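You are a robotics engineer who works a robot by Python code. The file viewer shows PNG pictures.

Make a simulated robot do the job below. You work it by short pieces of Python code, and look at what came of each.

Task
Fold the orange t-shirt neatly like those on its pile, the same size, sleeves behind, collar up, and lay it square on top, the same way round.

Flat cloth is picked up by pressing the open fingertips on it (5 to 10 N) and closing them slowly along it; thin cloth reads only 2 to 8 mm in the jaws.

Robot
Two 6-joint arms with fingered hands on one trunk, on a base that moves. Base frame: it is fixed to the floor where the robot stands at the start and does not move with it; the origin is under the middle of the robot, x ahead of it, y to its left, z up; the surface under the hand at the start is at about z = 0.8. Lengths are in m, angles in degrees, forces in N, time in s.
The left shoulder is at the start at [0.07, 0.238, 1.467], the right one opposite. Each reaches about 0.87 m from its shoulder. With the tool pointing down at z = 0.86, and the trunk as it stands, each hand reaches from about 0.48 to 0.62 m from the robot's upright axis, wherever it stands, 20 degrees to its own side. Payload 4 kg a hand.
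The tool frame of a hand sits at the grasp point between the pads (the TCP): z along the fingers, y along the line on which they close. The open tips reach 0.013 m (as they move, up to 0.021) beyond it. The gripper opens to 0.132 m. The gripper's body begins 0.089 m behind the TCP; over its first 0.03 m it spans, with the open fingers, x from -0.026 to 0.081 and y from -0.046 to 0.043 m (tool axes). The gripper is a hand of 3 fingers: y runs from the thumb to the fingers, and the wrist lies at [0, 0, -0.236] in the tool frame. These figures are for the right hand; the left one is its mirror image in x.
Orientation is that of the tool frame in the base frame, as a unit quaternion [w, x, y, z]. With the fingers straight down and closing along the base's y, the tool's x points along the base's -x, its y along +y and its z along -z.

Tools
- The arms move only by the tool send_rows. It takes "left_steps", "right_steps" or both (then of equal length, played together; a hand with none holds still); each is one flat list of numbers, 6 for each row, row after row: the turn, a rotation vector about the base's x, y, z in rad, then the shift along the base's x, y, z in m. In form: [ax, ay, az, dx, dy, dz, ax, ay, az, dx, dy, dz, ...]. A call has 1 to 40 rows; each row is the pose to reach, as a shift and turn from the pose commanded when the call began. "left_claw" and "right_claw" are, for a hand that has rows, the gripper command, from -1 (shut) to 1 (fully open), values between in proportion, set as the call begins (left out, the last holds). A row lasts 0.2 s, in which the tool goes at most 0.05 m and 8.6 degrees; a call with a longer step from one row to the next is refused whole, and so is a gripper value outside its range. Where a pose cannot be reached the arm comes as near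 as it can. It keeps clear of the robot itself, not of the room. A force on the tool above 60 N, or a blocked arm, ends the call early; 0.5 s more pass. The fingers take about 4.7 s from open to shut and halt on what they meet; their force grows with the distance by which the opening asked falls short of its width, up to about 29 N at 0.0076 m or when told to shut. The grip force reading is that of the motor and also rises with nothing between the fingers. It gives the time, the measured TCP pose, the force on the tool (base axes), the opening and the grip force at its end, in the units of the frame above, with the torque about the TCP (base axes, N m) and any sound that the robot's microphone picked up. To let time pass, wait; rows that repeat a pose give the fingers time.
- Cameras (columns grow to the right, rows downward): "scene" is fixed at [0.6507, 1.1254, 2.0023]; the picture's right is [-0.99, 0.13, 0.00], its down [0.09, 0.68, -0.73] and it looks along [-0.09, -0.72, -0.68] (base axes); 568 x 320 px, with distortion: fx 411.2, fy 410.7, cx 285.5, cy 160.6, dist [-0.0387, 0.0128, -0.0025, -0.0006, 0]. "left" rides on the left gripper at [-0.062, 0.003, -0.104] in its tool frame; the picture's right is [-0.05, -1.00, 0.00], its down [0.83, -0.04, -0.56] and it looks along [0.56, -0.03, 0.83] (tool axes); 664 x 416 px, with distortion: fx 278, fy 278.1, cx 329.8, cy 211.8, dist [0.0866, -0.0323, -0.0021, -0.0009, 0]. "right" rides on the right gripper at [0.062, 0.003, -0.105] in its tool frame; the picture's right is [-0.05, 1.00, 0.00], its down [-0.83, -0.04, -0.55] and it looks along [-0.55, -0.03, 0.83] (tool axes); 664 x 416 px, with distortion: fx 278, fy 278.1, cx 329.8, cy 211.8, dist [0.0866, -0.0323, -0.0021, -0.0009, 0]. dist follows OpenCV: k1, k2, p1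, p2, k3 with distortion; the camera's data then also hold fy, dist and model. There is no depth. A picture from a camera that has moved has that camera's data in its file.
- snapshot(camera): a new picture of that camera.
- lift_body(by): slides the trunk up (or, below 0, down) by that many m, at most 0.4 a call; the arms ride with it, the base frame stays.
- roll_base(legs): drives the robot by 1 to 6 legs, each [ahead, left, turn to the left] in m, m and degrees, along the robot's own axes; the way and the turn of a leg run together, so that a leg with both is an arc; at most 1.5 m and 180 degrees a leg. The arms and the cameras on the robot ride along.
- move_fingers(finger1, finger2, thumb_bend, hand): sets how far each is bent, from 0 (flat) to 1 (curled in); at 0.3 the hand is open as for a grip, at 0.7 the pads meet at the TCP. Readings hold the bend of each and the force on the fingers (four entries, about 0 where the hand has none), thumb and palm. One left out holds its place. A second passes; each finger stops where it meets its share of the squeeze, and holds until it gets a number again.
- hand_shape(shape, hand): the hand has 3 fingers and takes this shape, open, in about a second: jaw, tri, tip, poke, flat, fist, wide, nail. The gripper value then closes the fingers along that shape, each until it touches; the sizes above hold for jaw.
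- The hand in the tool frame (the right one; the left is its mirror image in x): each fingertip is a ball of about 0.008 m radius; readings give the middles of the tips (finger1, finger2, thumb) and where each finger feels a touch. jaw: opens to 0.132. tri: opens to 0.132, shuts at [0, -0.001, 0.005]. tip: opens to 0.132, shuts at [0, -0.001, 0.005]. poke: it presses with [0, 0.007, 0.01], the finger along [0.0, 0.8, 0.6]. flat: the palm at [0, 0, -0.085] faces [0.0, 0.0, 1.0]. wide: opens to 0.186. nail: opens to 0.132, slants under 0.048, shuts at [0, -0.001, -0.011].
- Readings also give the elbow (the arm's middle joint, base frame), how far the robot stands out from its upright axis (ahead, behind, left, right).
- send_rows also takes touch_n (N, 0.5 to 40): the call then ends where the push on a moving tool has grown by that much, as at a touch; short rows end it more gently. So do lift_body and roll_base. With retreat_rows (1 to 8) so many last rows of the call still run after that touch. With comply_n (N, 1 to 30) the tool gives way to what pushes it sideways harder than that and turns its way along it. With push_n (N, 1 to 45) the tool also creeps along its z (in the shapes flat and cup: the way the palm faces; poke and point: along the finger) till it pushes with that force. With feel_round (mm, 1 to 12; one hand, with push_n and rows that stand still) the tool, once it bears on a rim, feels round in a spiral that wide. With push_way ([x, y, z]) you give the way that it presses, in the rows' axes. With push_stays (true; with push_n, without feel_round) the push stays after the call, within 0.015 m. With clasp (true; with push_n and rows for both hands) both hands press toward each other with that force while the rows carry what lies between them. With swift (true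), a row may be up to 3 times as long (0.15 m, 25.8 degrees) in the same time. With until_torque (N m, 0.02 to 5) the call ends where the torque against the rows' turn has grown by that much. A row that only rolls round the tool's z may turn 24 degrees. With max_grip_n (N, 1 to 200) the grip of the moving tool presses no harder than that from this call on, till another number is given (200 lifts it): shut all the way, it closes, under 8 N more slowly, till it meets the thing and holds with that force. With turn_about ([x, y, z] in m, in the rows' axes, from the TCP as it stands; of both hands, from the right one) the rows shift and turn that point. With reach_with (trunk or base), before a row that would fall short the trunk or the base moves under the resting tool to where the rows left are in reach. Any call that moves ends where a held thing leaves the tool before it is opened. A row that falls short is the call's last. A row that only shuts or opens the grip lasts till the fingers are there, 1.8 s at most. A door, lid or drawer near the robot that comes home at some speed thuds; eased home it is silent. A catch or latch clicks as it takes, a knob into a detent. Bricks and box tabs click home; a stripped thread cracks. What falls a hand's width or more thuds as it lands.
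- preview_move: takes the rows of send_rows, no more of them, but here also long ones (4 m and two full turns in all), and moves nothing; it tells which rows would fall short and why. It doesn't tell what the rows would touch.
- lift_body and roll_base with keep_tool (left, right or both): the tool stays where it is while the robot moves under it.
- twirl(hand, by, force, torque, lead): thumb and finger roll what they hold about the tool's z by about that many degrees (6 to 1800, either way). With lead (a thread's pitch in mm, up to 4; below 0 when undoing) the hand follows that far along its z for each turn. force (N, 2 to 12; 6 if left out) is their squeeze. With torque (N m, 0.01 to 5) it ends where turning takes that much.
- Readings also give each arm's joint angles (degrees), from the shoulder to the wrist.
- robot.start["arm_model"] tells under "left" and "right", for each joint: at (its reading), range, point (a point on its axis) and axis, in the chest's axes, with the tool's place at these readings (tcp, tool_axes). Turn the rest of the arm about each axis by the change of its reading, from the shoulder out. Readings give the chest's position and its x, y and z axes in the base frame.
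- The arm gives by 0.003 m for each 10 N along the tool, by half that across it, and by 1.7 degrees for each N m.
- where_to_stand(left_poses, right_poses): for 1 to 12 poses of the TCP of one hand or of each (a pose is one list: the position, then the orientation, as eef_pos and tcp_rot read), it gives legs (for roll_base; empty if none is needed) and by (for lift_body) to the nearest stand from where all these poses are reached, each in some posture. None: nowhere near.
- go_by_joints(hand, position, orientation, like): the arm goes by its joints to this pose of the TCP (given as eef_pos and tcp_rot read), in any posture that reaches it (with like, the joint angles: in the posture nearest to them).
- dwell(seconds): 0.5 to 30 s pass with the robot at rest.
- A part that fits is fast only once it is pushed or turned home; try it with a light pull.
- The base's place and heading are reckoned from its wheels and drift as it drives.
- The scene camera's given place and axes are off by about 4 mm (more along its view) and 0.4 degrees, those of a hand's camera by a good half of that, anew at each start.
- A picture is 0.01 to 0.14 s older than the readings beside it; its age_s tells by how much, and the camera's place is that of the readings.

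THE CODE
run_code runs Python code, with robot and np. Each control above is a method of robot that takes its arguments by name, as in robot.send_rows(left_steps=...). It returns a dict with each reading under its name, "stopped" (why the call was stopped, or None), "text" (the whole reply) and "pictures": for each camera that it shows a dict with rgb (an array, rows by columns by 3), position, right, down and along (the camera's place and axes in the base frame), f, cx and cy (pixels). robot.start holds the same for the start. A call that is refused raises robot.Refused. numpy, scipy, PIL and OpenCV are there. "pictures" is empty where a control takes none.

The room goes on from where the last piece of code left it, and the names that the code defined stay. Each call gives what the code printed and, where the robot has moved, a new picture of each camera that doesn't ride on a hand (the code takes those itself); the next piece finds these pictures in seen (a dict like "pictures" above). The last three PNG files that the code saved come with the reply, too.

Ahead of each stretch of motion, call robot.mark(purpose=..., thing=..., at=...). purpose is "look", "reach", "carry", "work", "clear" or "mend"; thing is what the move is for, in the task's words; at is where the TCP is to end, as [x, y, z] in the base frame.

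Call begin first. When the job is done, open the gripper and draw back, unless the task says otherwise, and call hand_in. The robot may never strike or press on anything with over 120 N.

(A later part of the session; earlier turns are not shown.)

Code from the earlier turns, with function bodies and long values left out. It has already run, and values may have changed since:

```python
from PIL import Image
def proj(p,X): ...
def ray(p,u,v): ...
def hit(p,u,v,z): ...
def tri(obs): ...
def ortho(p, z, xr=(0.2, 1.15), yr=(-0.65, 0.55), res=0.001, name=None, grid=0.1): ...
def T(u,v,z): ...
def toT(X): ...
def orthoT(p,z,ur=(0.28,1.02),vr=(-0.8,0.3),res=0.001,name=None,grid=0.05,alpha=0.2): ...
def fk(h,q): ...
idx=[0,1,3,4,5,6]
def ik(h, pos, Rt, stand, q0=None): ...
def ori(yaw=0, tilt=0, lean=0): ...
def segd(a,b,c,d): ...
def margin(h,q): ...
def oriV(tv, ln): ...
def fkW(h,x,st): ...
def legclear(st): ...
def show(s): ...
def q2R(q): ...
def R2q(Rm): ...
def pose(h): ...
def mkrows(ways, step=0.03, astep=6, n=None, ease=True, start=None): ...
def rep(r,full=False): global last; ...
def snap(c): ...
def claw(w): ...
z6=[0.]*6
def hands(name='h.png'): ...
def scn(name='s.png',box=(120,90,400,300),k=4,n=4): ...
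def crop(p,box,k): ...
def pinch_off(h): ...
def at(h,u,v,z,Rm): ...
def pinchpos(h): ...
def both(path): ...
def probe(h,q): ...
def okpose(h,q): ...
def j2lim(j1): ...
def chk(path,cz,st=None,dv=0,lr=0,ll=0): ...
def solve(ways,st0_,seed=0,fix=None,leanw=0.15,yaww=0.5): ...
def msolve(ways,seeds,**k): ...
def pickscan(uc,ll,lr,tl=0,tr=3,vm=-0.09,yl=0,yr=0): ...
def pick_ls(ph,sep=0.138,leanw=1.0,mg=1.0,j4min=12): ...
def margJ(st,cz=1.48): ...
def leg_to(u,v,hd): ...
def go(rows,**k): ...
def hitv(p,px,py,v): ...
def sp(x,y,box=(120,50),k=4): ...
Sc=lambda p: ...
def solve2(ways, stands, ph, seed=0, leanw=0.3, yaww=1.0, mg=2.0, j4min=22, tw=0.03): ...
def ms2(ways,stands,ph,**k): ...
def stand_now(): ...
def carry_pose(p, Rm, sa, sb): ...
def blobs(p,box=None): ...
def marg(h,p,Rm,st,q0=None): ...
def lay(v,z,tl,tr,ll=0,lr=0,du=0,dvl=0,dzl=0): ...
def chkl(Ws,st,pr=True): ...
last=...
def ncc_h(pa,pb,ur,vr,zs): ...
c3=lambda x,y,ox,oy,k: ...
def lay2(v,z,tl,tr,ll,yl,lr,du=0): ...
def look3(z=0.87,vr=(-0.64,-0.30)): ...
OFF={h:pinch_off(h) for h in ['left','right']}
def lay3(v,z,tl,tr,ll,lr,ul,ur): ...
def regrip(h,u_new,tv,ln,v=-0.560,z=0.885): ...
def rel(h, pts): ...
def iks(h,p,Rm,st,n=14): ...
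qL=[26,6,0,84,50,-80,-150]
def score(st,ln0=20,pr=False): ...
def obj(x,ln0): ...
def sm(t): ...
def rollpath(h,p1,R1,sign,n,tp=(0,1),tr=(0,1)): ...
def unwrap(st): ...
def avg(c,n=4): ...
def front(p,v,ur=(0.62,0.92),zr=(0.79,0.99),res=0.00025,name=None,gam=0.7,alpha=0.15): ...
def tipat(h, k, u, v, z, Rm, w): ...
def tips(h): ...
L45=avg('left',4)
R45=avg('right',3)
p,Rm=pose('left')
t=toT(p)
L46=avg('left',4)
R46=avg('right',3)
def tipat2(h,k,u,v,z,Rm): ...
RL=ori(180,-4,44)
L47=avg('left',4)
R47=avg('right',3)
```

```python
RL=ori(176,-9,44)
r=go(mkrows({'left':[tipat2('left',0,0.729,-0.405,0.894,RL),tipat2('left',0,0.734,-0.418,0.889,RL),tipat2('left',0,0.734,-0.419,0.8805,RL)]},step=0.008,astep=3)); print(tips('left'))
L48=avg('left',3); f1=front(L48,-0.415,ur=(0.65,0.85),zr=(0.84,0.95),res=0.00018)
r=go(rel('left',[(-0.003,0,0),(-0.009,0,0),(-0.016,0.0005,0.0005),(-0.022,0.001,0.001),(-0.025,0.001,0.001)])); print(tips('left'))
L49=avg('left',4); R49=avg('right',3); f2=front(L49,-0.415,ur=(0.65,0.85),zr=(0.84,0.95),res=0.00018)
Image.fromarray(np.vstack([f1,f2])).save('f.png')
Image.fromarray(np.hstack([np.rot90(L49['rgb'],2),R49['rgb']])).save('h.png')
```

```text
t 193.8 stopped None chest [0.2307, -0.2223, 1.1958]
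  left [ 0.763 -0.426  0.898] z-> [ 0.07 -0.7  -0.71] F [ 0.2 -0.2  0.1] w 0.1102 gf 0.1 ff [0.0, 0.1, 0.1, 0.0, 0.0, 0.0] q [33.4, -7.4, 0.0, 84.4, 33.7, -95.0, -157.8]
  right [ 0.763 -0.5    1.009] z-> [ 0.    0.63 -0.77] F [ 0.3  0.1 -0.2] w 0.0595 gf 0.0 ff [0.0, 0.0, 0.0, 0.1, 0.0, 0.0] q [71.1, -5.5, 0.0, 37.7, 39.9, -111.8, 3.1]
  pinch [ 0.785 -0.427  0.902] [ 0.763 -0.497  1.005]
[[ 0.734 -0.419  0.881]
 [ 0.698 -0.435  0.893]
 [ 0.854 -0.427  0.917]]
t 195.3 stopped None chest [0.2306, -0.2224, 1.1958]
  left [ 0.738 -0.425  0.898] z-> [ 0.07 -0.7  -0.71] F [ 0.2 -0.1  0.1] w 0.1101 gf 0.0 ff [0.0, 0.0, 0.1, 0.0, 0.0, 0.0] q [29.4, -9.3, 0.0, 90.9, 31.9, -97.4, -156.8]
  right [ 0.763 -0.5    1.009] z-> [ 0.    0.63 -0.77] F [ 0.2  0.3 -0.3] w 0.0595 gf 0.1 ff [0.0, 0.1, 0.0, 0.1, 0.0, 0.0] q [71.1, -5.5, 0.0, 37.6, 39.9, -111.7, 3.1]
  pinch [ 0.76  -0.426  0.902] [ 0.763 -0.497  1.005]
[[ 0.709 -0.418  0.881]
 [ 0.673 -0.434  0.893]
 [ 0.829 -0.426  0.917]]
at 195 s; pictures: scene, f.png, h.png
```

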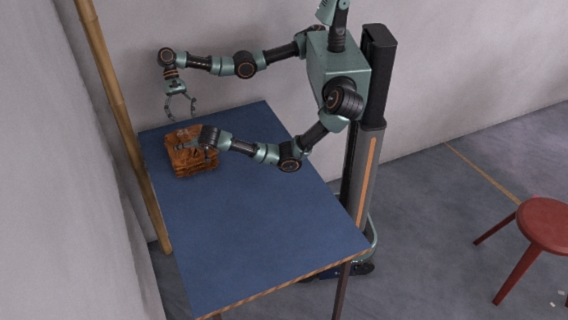

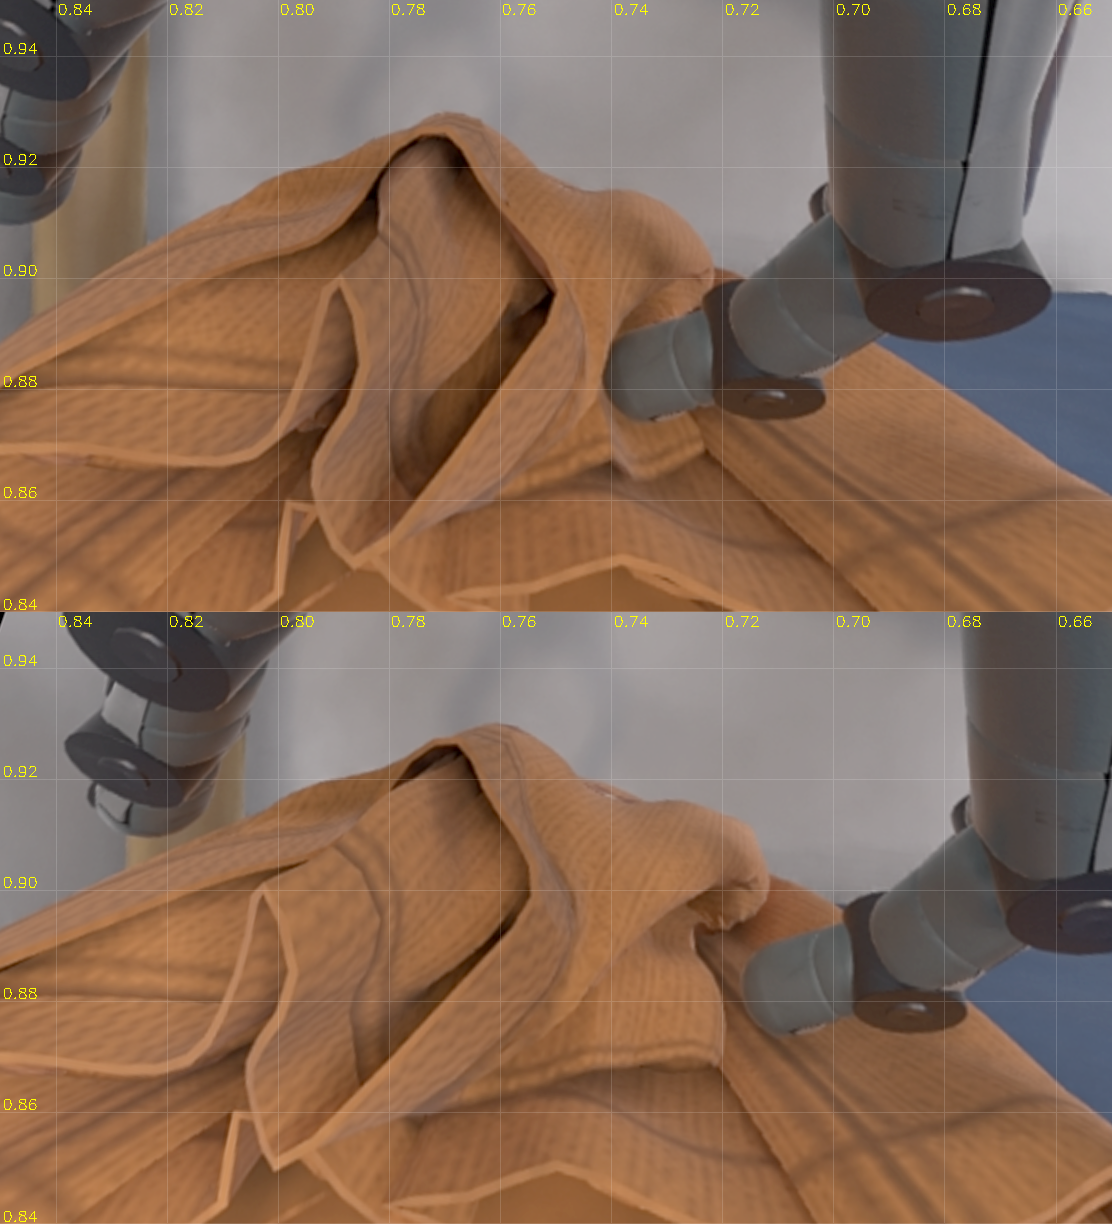

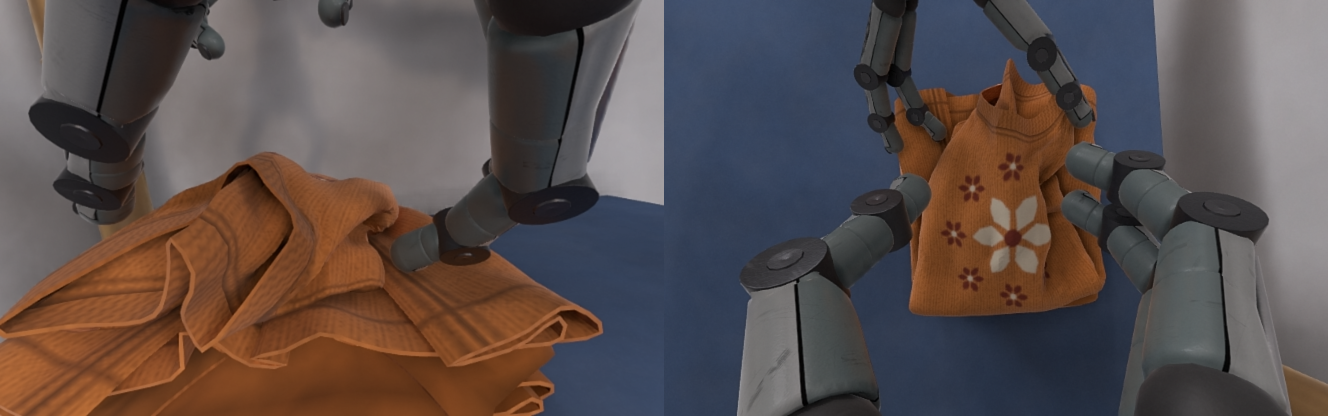

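```python
a=np.rot90(L47['rgb'],2)
# far collar corner and near shoulder corner from two left views and the right view
def px_front(p,v,u,z): return proj(p,T(u,v,z))
X,e=tri([(L47,*px_front(L47,-0.405,0.8425,0.879)),(L49,*px_front(L49,-0.415,0.8425,0.879))]) 
o=[(L47,*px_front(L47,-0.405,0.8425,0.879)),(R47,*proj(R47,T(0.827,-0.366,0.885)))]
X,e=tri(o); print('far corner',toT(X),e)
o=[(L47,*px_front(L47,-0.405,0.7245,0.877)),(L49,*px_front(L49,-0.415,0.7207,0.869)),(L46,*px_front(L46,-0.40,0.725,0.879))]
X,e=tri(o); print('near tab',toT(X),e)
o=[(L47,*px_front(L47,-0.405,0.782,0.86)),(L49,*px_front(L49,-0.415,0.80,0.851)),(L46,*px_front(L46,-0.40,0.7795,0.869))]
X,e=tri(o); print('near corner',toT(X),e)
o=[(L47,*px_front(L47,-0.405,0.768,0.9285)),(L49,*px_front(L49,-0.415,0.768,0.9265)),(L46,*px_front(L46,-0.40,0.769,0.9285))]
X,e=tri(o); print('front neck',toT(X),e)
front(L47,-0.385,name='f.png',ur=(0.72,0.89),zr=(0.84,0.95),res=0.00014)
orthoT(R47,0.885,ur=(0.66,0.88),vr=(-0.52,-0.33),res=0.0002,grid=0.02,alpha=0.12,name='o1.png')
st=stand_now()
for pp,Rm in [((0.826,-0.39,0.889),ori(186,10,44)),((0.885,-0.392,0.905),ori(190,4,44)),((0.885,-0.392,0.905),ori(190,10,44))]:
    q,e,m,pts=marg('left',T(*pp),Rm,st,qL); print(q[idx].round(0),round(e),round(m,1))
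```

```text
far corner [ 0.823 -0.373  0.895] [array([2.7, 0.5]), array([-1.1,  0.8])]
near tab [ 0.725 -0.398  0.88 ] [array([-2.2, -1.8]), array([4.5, 2.4]), array([-0.6, -0.2])]
near corner [ 0.776 -0.373  0.881] [array([0.4, 0.9]), array([-0.7, -2.2]), array([-0. ,  0.3])]
front neck [ 0.77  -0.423  0.926] [array([0.9, 0.2]), array([ 0.3, -1. ]), array([-0.8,  0.3])]
[  50.    1.   53.   45.  -91. -148.] 0 19.3
[  60.    1.   37.   42.  -81. -154.] 0 21.7
[  70.    2.   17.   45.  -78. -157.] 0 23.6
at 195 s; pictures: f.png, o1.png
```

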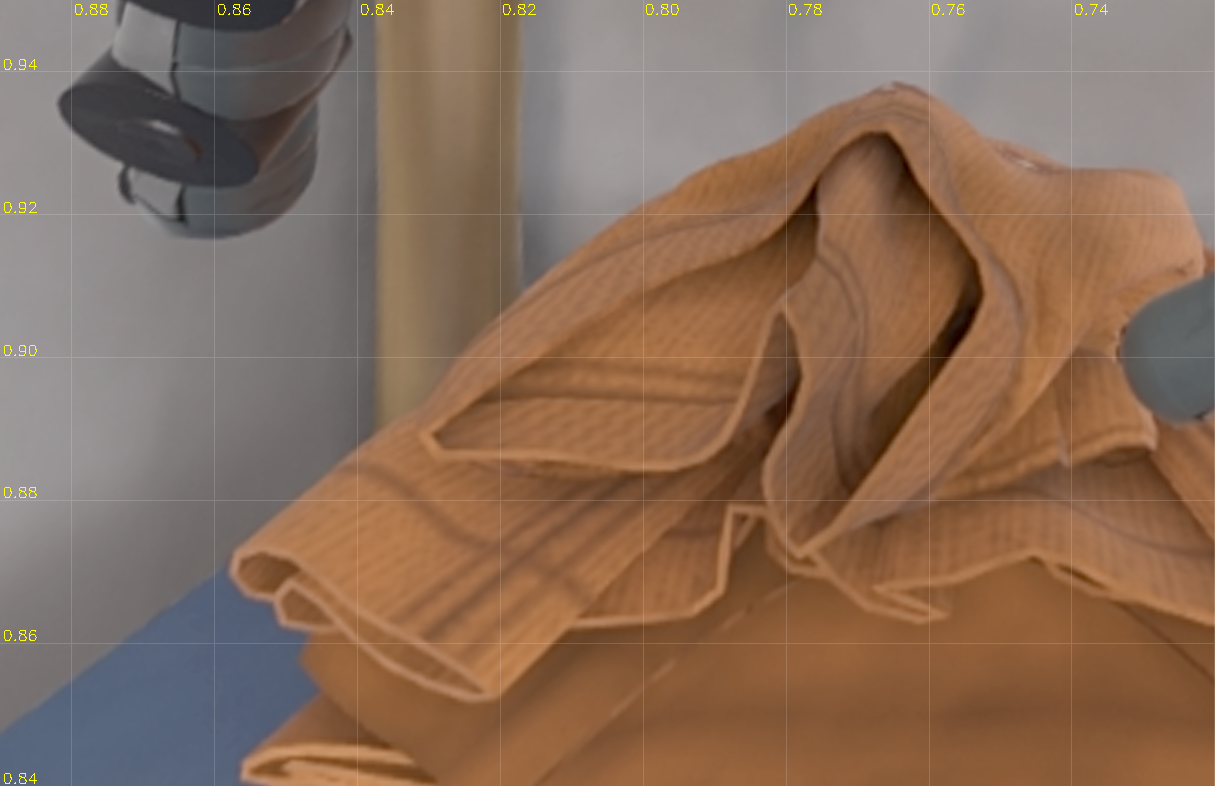

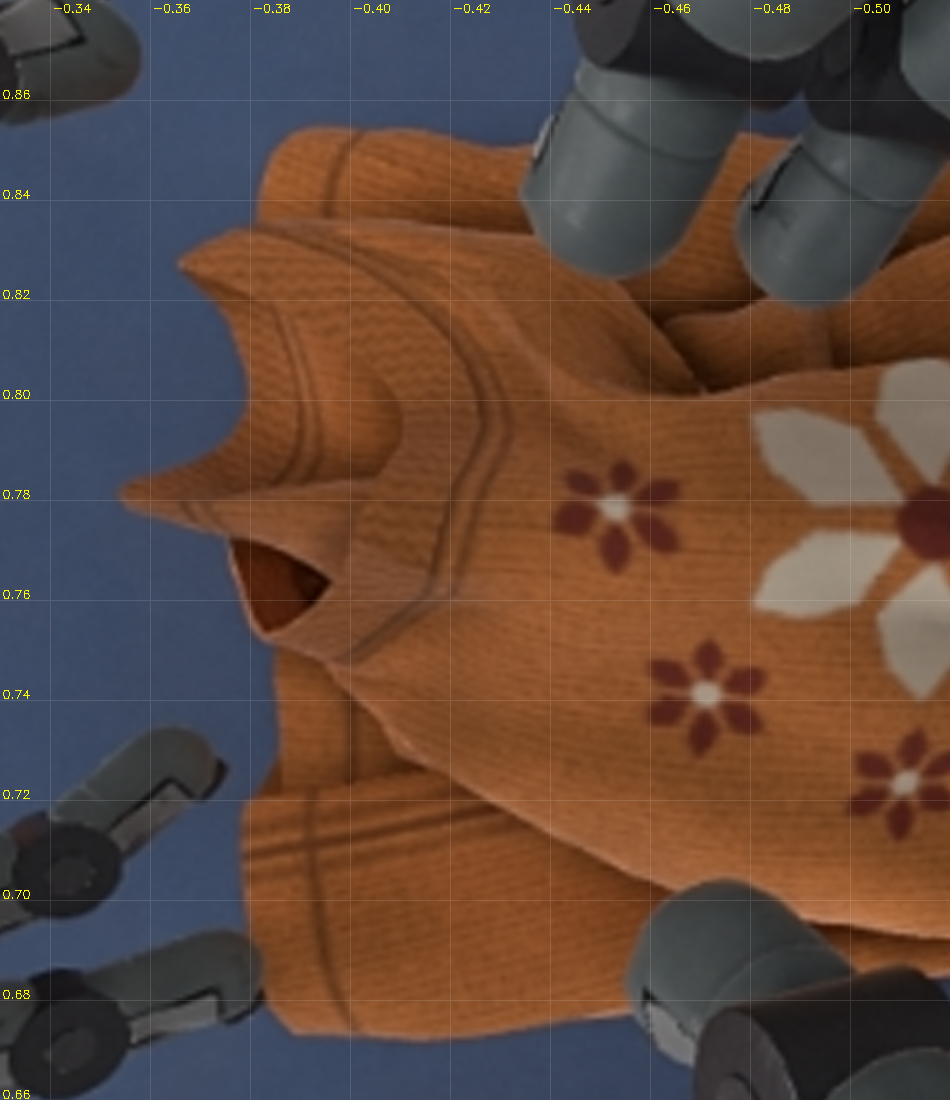

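```python
OFF['left']=np.array([0,0,0.005]); RL=ori(185,9,43)
robot.mark(purpose='mend',thing='far shoulder of the orange t-shirt',at=[float(x) for x in T(0.828,-0.39,0.897)])
p,Rm=pose('left'); t=toT(p)
r=go(mkrows({'left':[(T(t[0],t[1]+0.02,t[2]+0.018),Rm),(T(0.765,-0.36,0.935),ori(180,-2,44)),at('left',0.822,-0.355,0.922,RL),at('left',0.829,-0.372,0.906,RL)]},step=0.018,astep=5),left_claw=claw(0.03)); print(tips('left'))
L50=avg('left',4); R50=avg('right',3)
front(L50,-0.385,name='f.png',ur=(0.73,0.90),zr=(0.84,0.95),res=0.00014)
Image.fromarray(np.hstack([np.rot90(L50['rgb'],2),R50['rgb']])).save('h.png')
```

```text
t 198.1 stopped None chest [0.2311, -0.2221, 1.1958]
  left [ 0.829 -0.368  0.91 ] z-> [-0.06 -0.69 -0.72] F [-0.3 -0.  -0.3] w 0.0288 gf 0.2 ff [0.1, 0.1, 0.1, 0.1, 0.1, 0.0] q [49.0, 3.5, 0.0, 60.0, 45.7, -97.0, -147.0]
  right [ 0.763 -0.5    1.009] z-> [ 0.    0.63 -0.77] F [ 0.3  0.  -0.3] w 0.0595 gf 0.1 ff [0.0, 0.0, 0.0, 0.0, 0.0, 0.0] q [71.0, -5.5, 0.0, 37.9, 39.9, -111.8, 3.1]
  pinch [ 0.829 -0.371  0.906] [ 0.763 -0.497  1.005]
[[ 0.804 -0.365  0.902]
 [ 0.808 -0.381  0.918]
 [ 0.852 -0.369  0.903]]
at 198 s; pictures: scene, f.png, h.png
```

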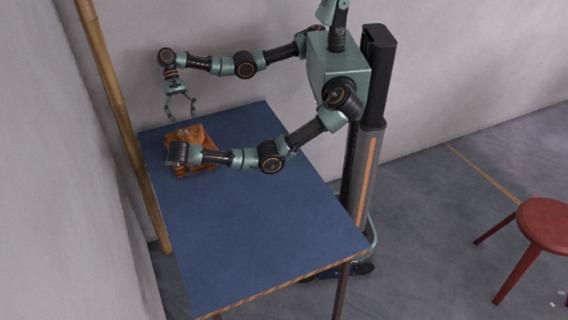

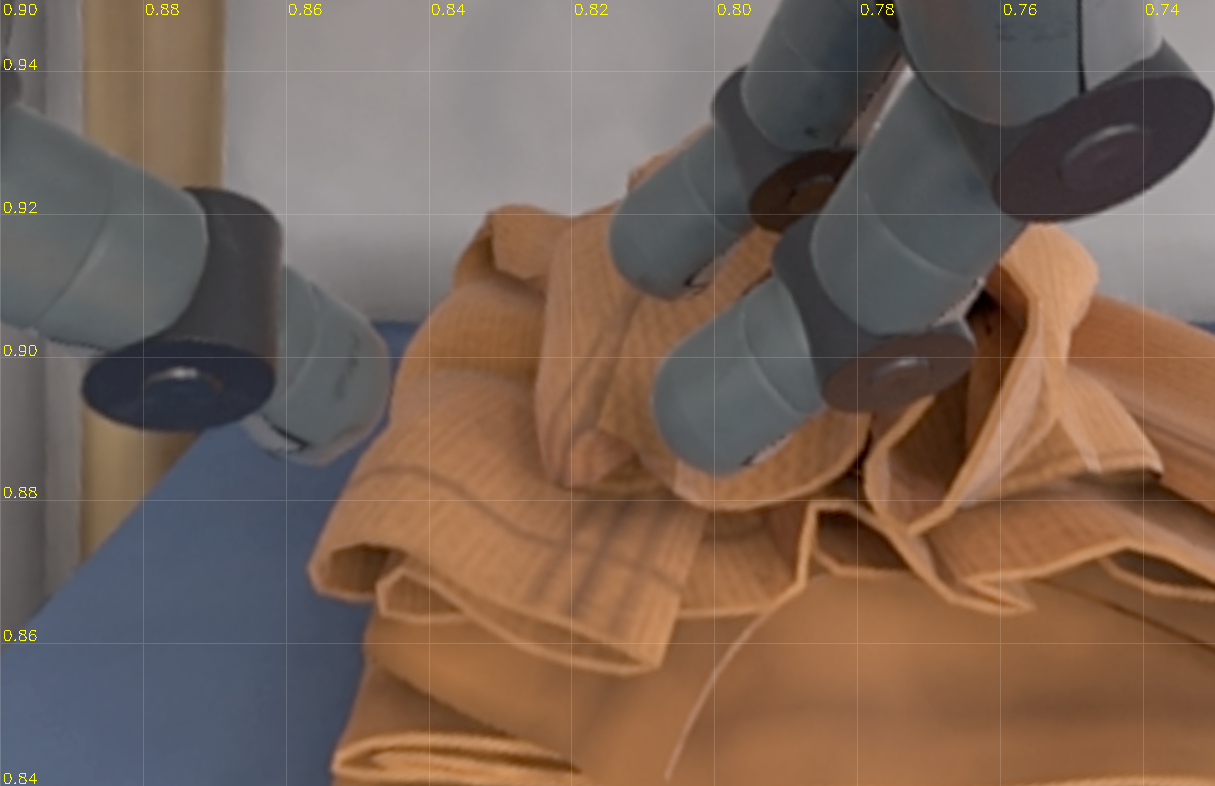

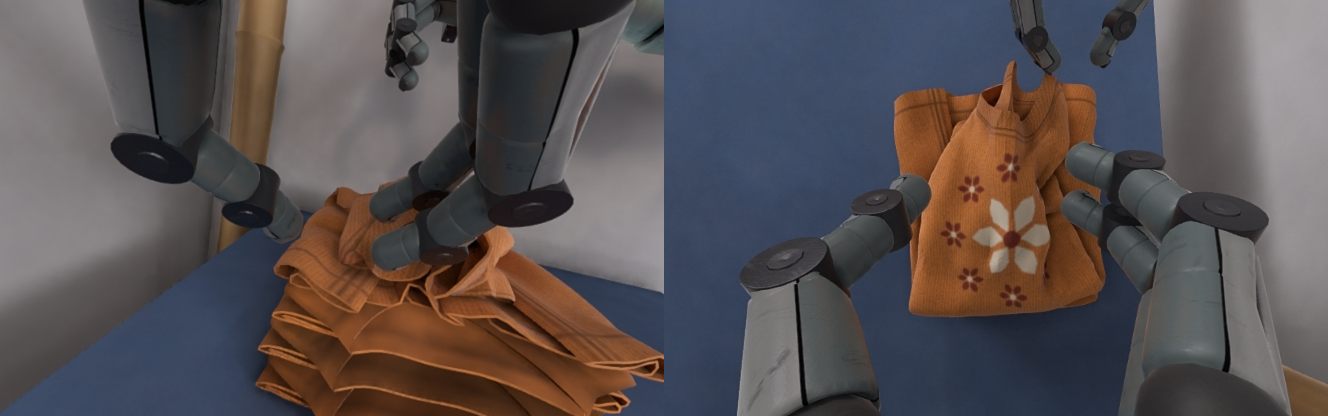

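```python
orthoT(R50,0.90,ur=(0.70,0.88),vr=(-0.50,-0.33),res=0.00018,grid=0.02,alpha=0.12,name='o1.png')
im=np.rot90(L50['rgb'],2)[160:330,250:540]; im=(255*(im/255.)**0.7).astype(np.uint8)
Image.fromarray(im).resize((1450,850),Image.LANCZOS).save('c1.png')
S50=scn(box=(150,95,235,185),k=11,n=8)
```

```text
at 198 s; pictures: o1.png, c1.png, s.png
```

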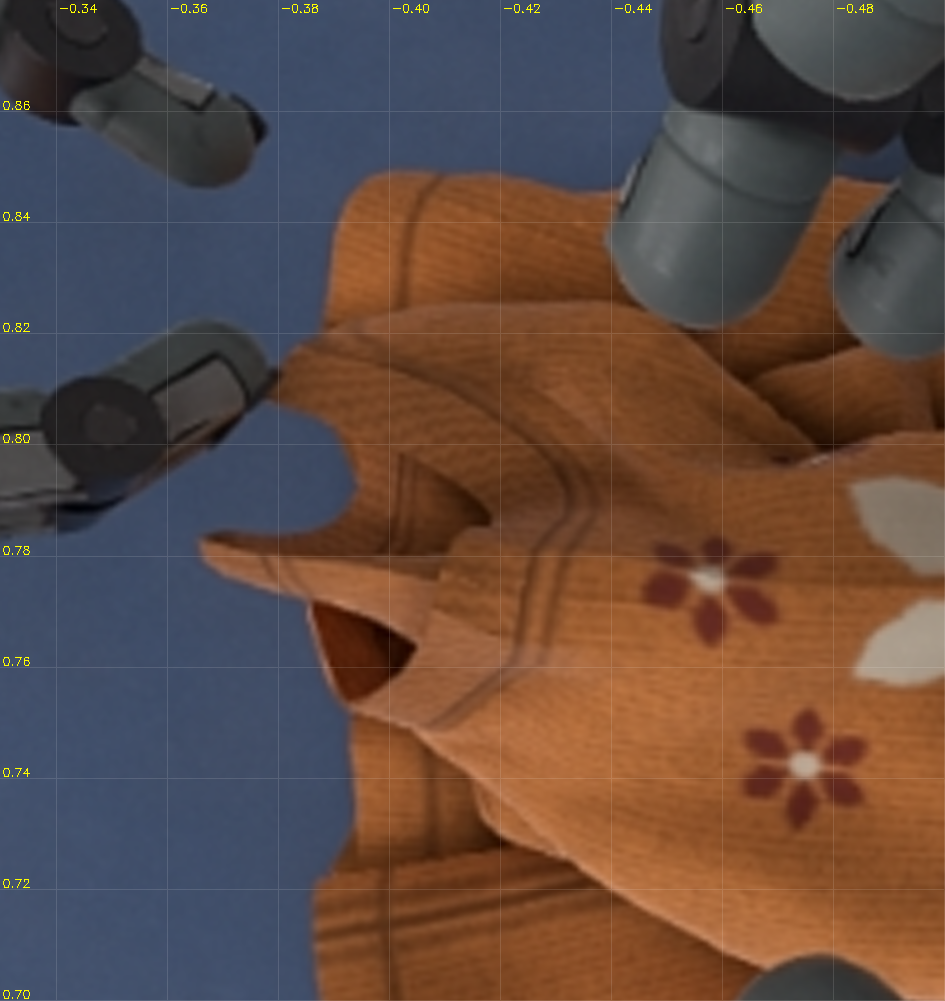

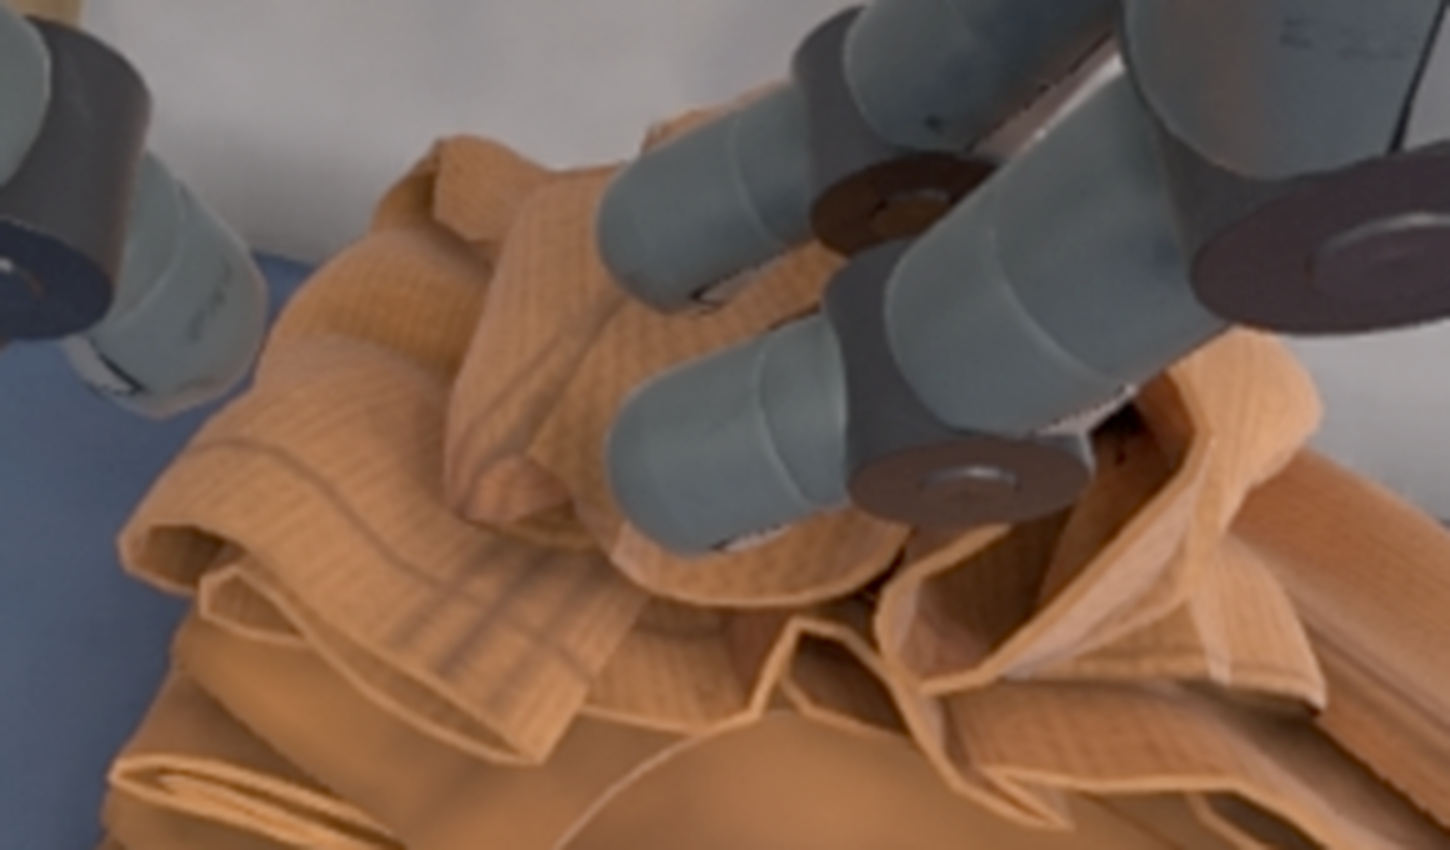

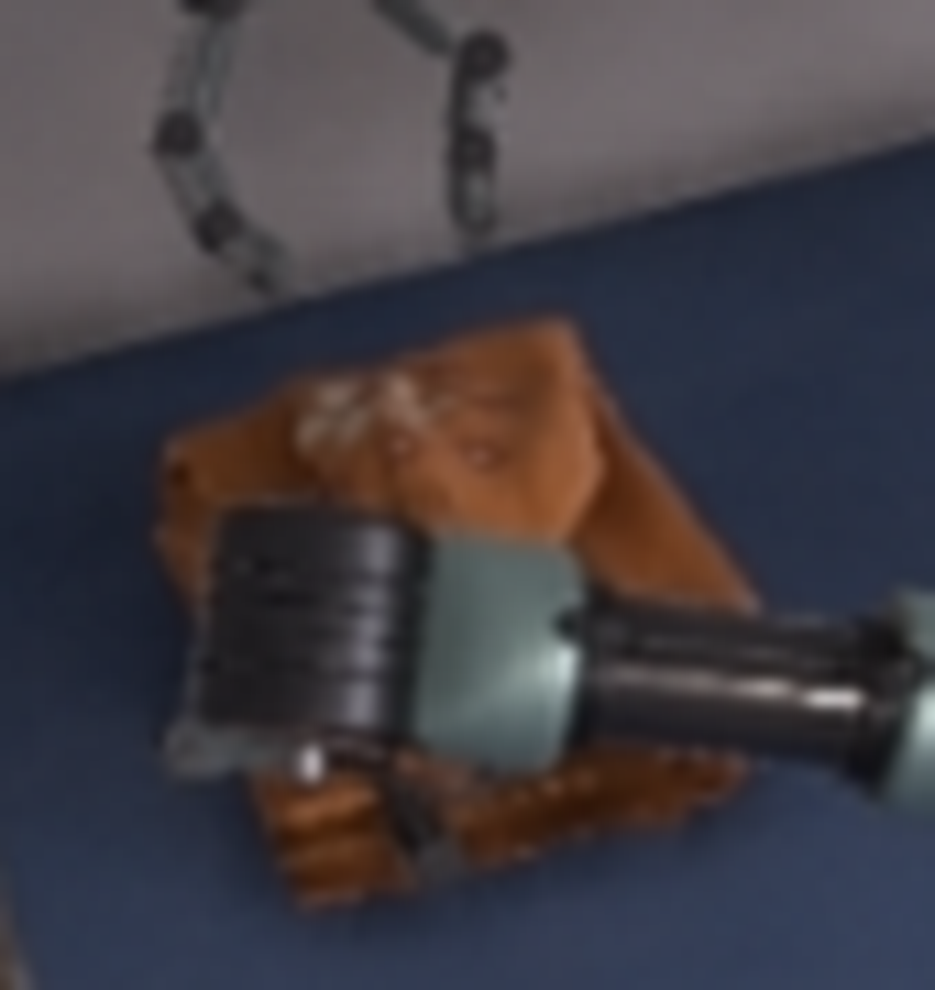

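```python
r=go(mkrows({'left':[at('left',0.819,-0.372,0.909,RL),at('left',0.818,-0.388,0.902,RL),at('left',0.819,-0.399,0.895,RL)]},step=0.008)); print(tips('left'))
r=go(rel('left',[(0.001,0,0),(0.002,0,0),(0.003,0,0),(0.003,0,0)]),left_claw=-1); print(tips('left'))
L51=avg('left',4); R51=avg('right',3)
front(L51,-0.395,name='f.png',ur=(0.72,0.89),zr=(0.84,0.95),res=0.00014)
orthoT(R51,0.90,ur=(0.70,0.88),vr=(-0.50,-0.33),res=0.0002,grid=0.02,alpha=0.12,name='o1.png');
```

```text
t 199.8 stopped None chest [0.231, -0.222, 1.1958]
  left [ 0.819 -0.396  0.898] z-> [-0.05 -0.69 -0.72] F [-0.1 -0.1 -0.2] w 0.0288 gf 0.1 ff [0.0, 0.1, 0.1, 0.1, 0.1, 0.1] q [47.7, 0.1, 0.0, 60.4, 42.8, -94.8, -146.0]
  right [ 0.763 -0.5    1.009] z-> [ 0.    0.63 -0.77] F [ 0.3  0.1 -0.3] w 0.0595 gf 0.0 ff [0.0, 0.1, 0.0, 0.0, 0.1, 0.0] q [71.1, -5.5, 0.0, 37.8, 39.9, -111.8, 3.1]
  pinch [ 0.819 -0.399  0.895] [ 0.763 -0.497  1.005]
[[ 0.794 -0.394  0.89 ]
 [ 0.799 -0.41   0.906]
 [ 0.842 -0.397  0.891]]
t 201.1 stopped None chest [0.231, -0.2221, 1.1958]
  left [ 0.823 -0.396  0.899] z-> [-0.05 -0.69 -0.72] F [-0.5 -0.2 -0.2] w 0.0 gf 0.0 ff [0.0, 0.1, 0.0, 0.0, 0.0, 0.1] q [48.4, 0.1, 0.0, 59.2, 42.7, -94.5, -146.3]
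  right [ 0.763 -0.5    1.009] z-> [ 0.    0.63 -0.77] F [ 0.3  0.  -0.3] w 0.0595 gf 0.0 ff [0.1, 0.2, 0.0, 0.0, 0.0, 0.0] q [71.1, -5.5, 0.0, 37.8, 39.9, -111.8, 3.1]
  pinch [ 0.823 -0.4    0.895] [ 0.763 -0.497  1.005]
[[ 0.814 -0.393  0.887]
 [ 0.815 -0.41   0.905]
 [ 0.832 -0.398  0.893]]
at 202 s; pictures: scene, f.png, o1.png
```

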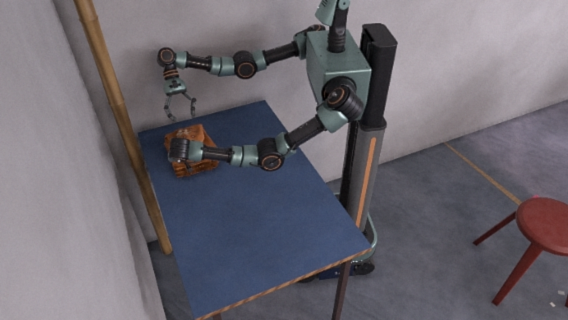

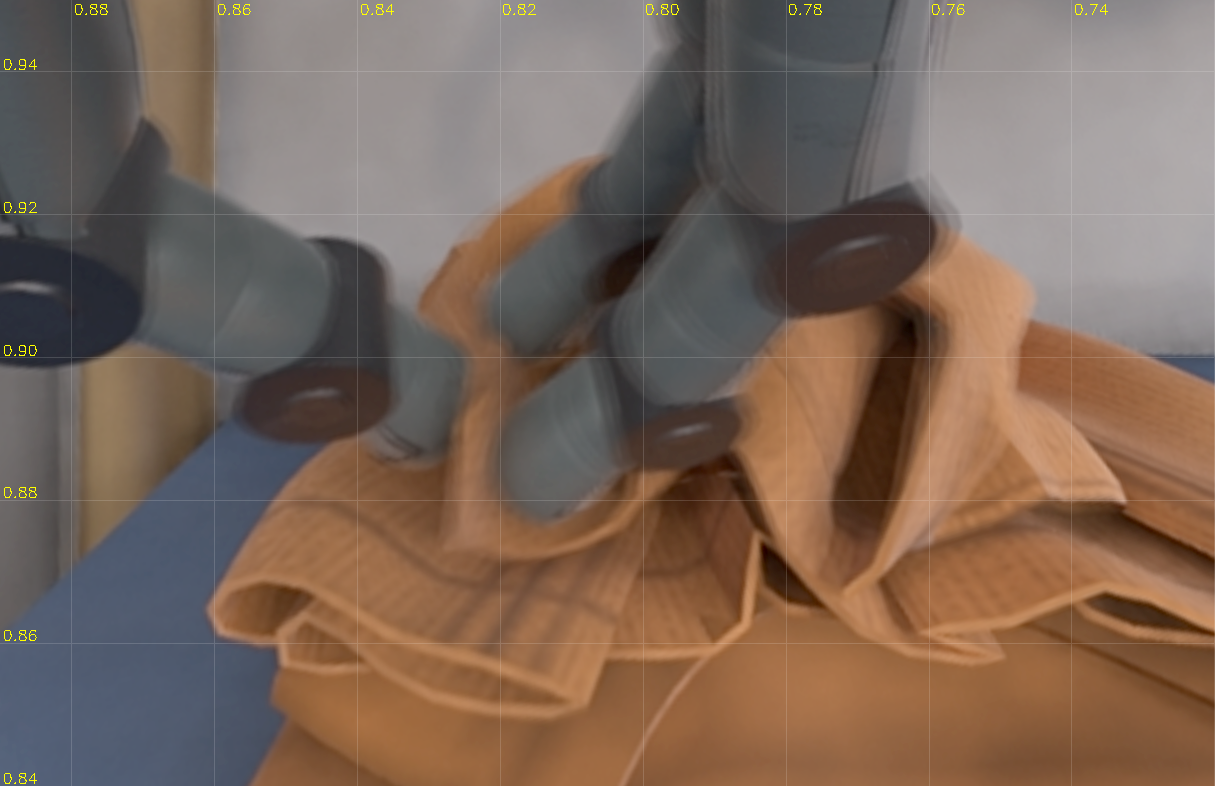

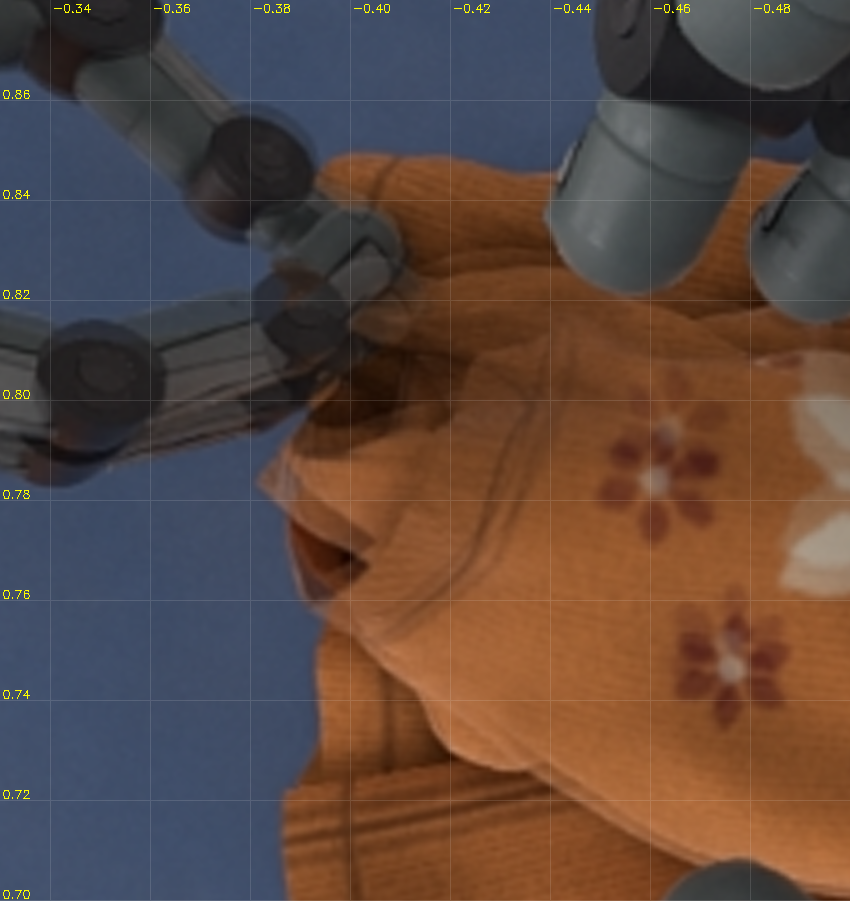

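```python
r=go(mkrows({'left':[at('left',0.826,-0.399,0.912,ori(186,7,43)),at('left',0.858,-0.398,0.918,ori(188,4,43))]},step=0.009)); print(tips('left'))
L52=avg('left',4); R52=avg('right',3)
front(L52,-0.40,name='f.png',ur=(0.70,0.91),zr=(0.84,0.96),res=0.00016)
orthoT(R52,0.89,ur=(0.62,0.92),vr=(-0.62,-0.32),res=0.0003,grid=0.02,alpha=0.12,name='o1.png');
```

```text
t 204.0 stopped None chest [0.2311, -0.222, 1.1958]
  left [ 0.858 -0.395  0.921] z-> [ 0.05 -0.68 -0.73] F [-0.3 -0.  -0.1] w 0.0 gf 28.8 ff [0.0, 0.1, 0.1, 0.1, 0.1, 0.0] q [52.4, 0.5, 0.0, 56.1, 40.5, -90.4, -147.4]
  right [ 0.763 -0.5    1.009] z-> [ 0.    0.63 -0.77] F [ 0.2 -0.1 -0.2] w 0.0595 gf 0.1 ff [0.0, 0.1, 0.0, 0.0, 0.0, 0.0] q [71.0, -5.5, 0.0, 37.9, 39.9, -111.8, 3.2]
  pinch [ 0.86  -0.397  0.918] [ 0.763 -0.497  1.005]
[[ 0.851 -0.392  0.909]
 [ 0.863 -0.404  0.928]
 [ 0.863 -0.396  0.918]]
at 204 s; pictures: scene, f.png, o1.png
```

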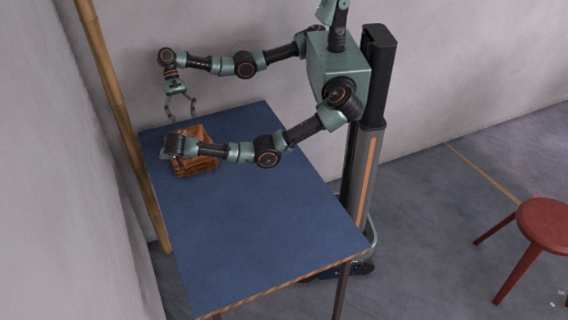

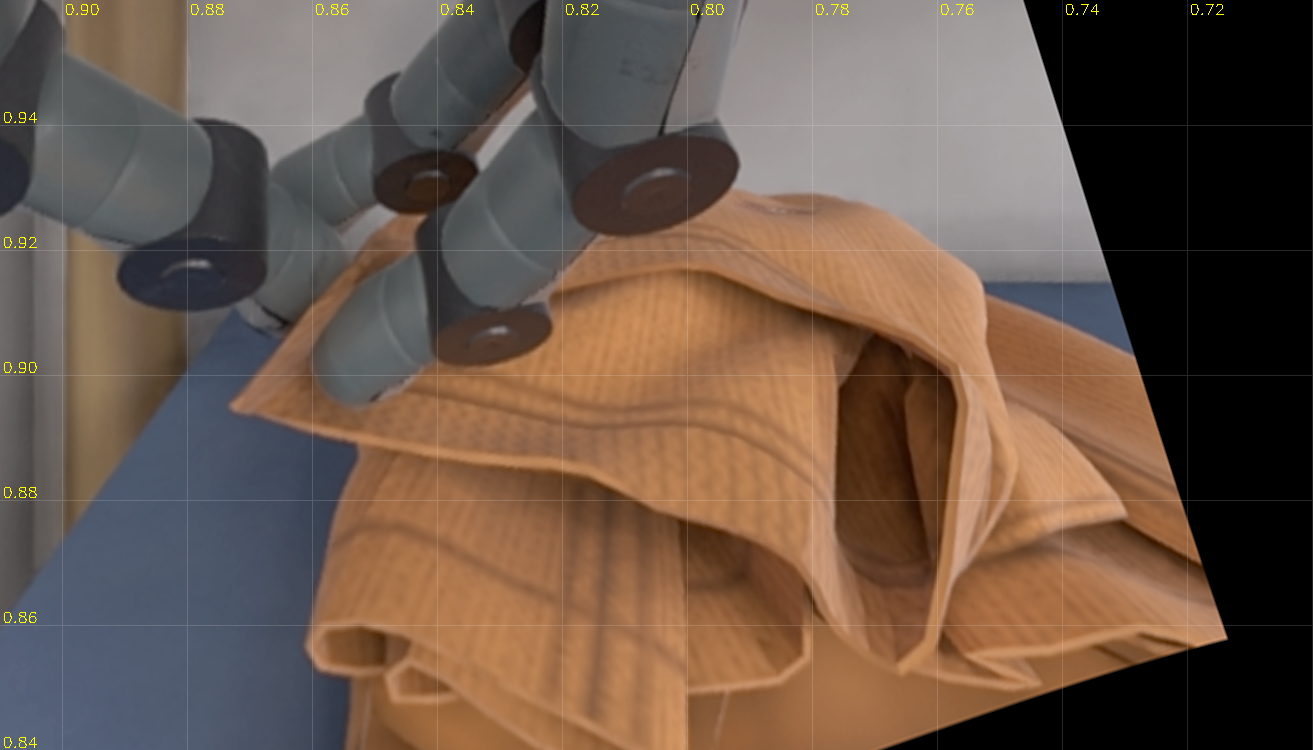

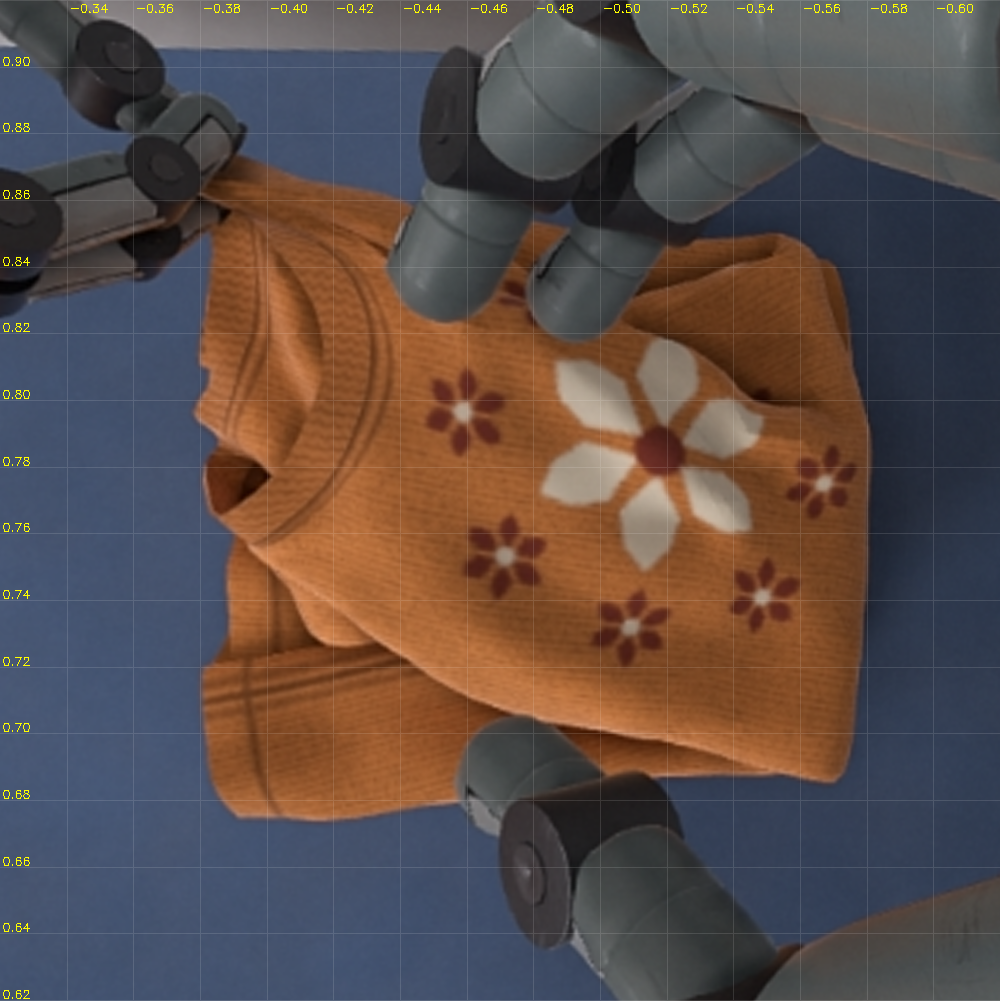

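```python
r=go(mkrows({'left':[at('left',0.880,-0.404,0.908,ori(190,2,43)),at('left',0.878,-0.403,0.897,ori(190,2,43)),at('left',0.864,-0.40,0.896,ori(188,2,43))]},step=0.008)); print(tips('left'))
L53=avg('left',4); R53=avg('right',3)
front(L53,-0.40,name='f.png',ur=(0.70,0.91),zr=(0.84,0.96),res=0.00016)
orthoT(R53,0.89,ur=(0.62,0.92),vr=(-0.62,-0.32),res=0.0003,grid=0.02,alpha=0.12,name='o1.png');
```

```text
t 206.2 stopped None chest [0.231, -0.2221, 1.1958]
  left [ 0.863 -0.396  0.899] z-> [ 0.07 -0.68 -0.73] F [-0.   0.2 -0.2] w 0.0 gf 28.8 ff [0.0, 0.1, 0.0, 0.0, 0.1, 0.0] q [51.5, 0.2, 0.0, 53.8, 39.3, -86.7, -150.5]
  right [ 0.763 -0.5    1.009] z-> [ 0.    0.63 -0.77] F [ 0.3 -0.1 -0.4] w 0.0595 gf 0.1 ff [0.0, 0.0, 0.0, 0.0, 0.0, 0.0] q [71.0, -5.5, 0.0, 37.9, 39.9, -111.8, 3.1]
  pinch [ 0.866 -0.398  0.896] [ 0.763 -0.497  1.005]
[[ 0.858 -0.392  0.886]
 [ 0.868 -0.405  0.906]
 [ 0.868 -0.397  0.896]]
at 206 s; pictures: scene, f.png, o1.png
```

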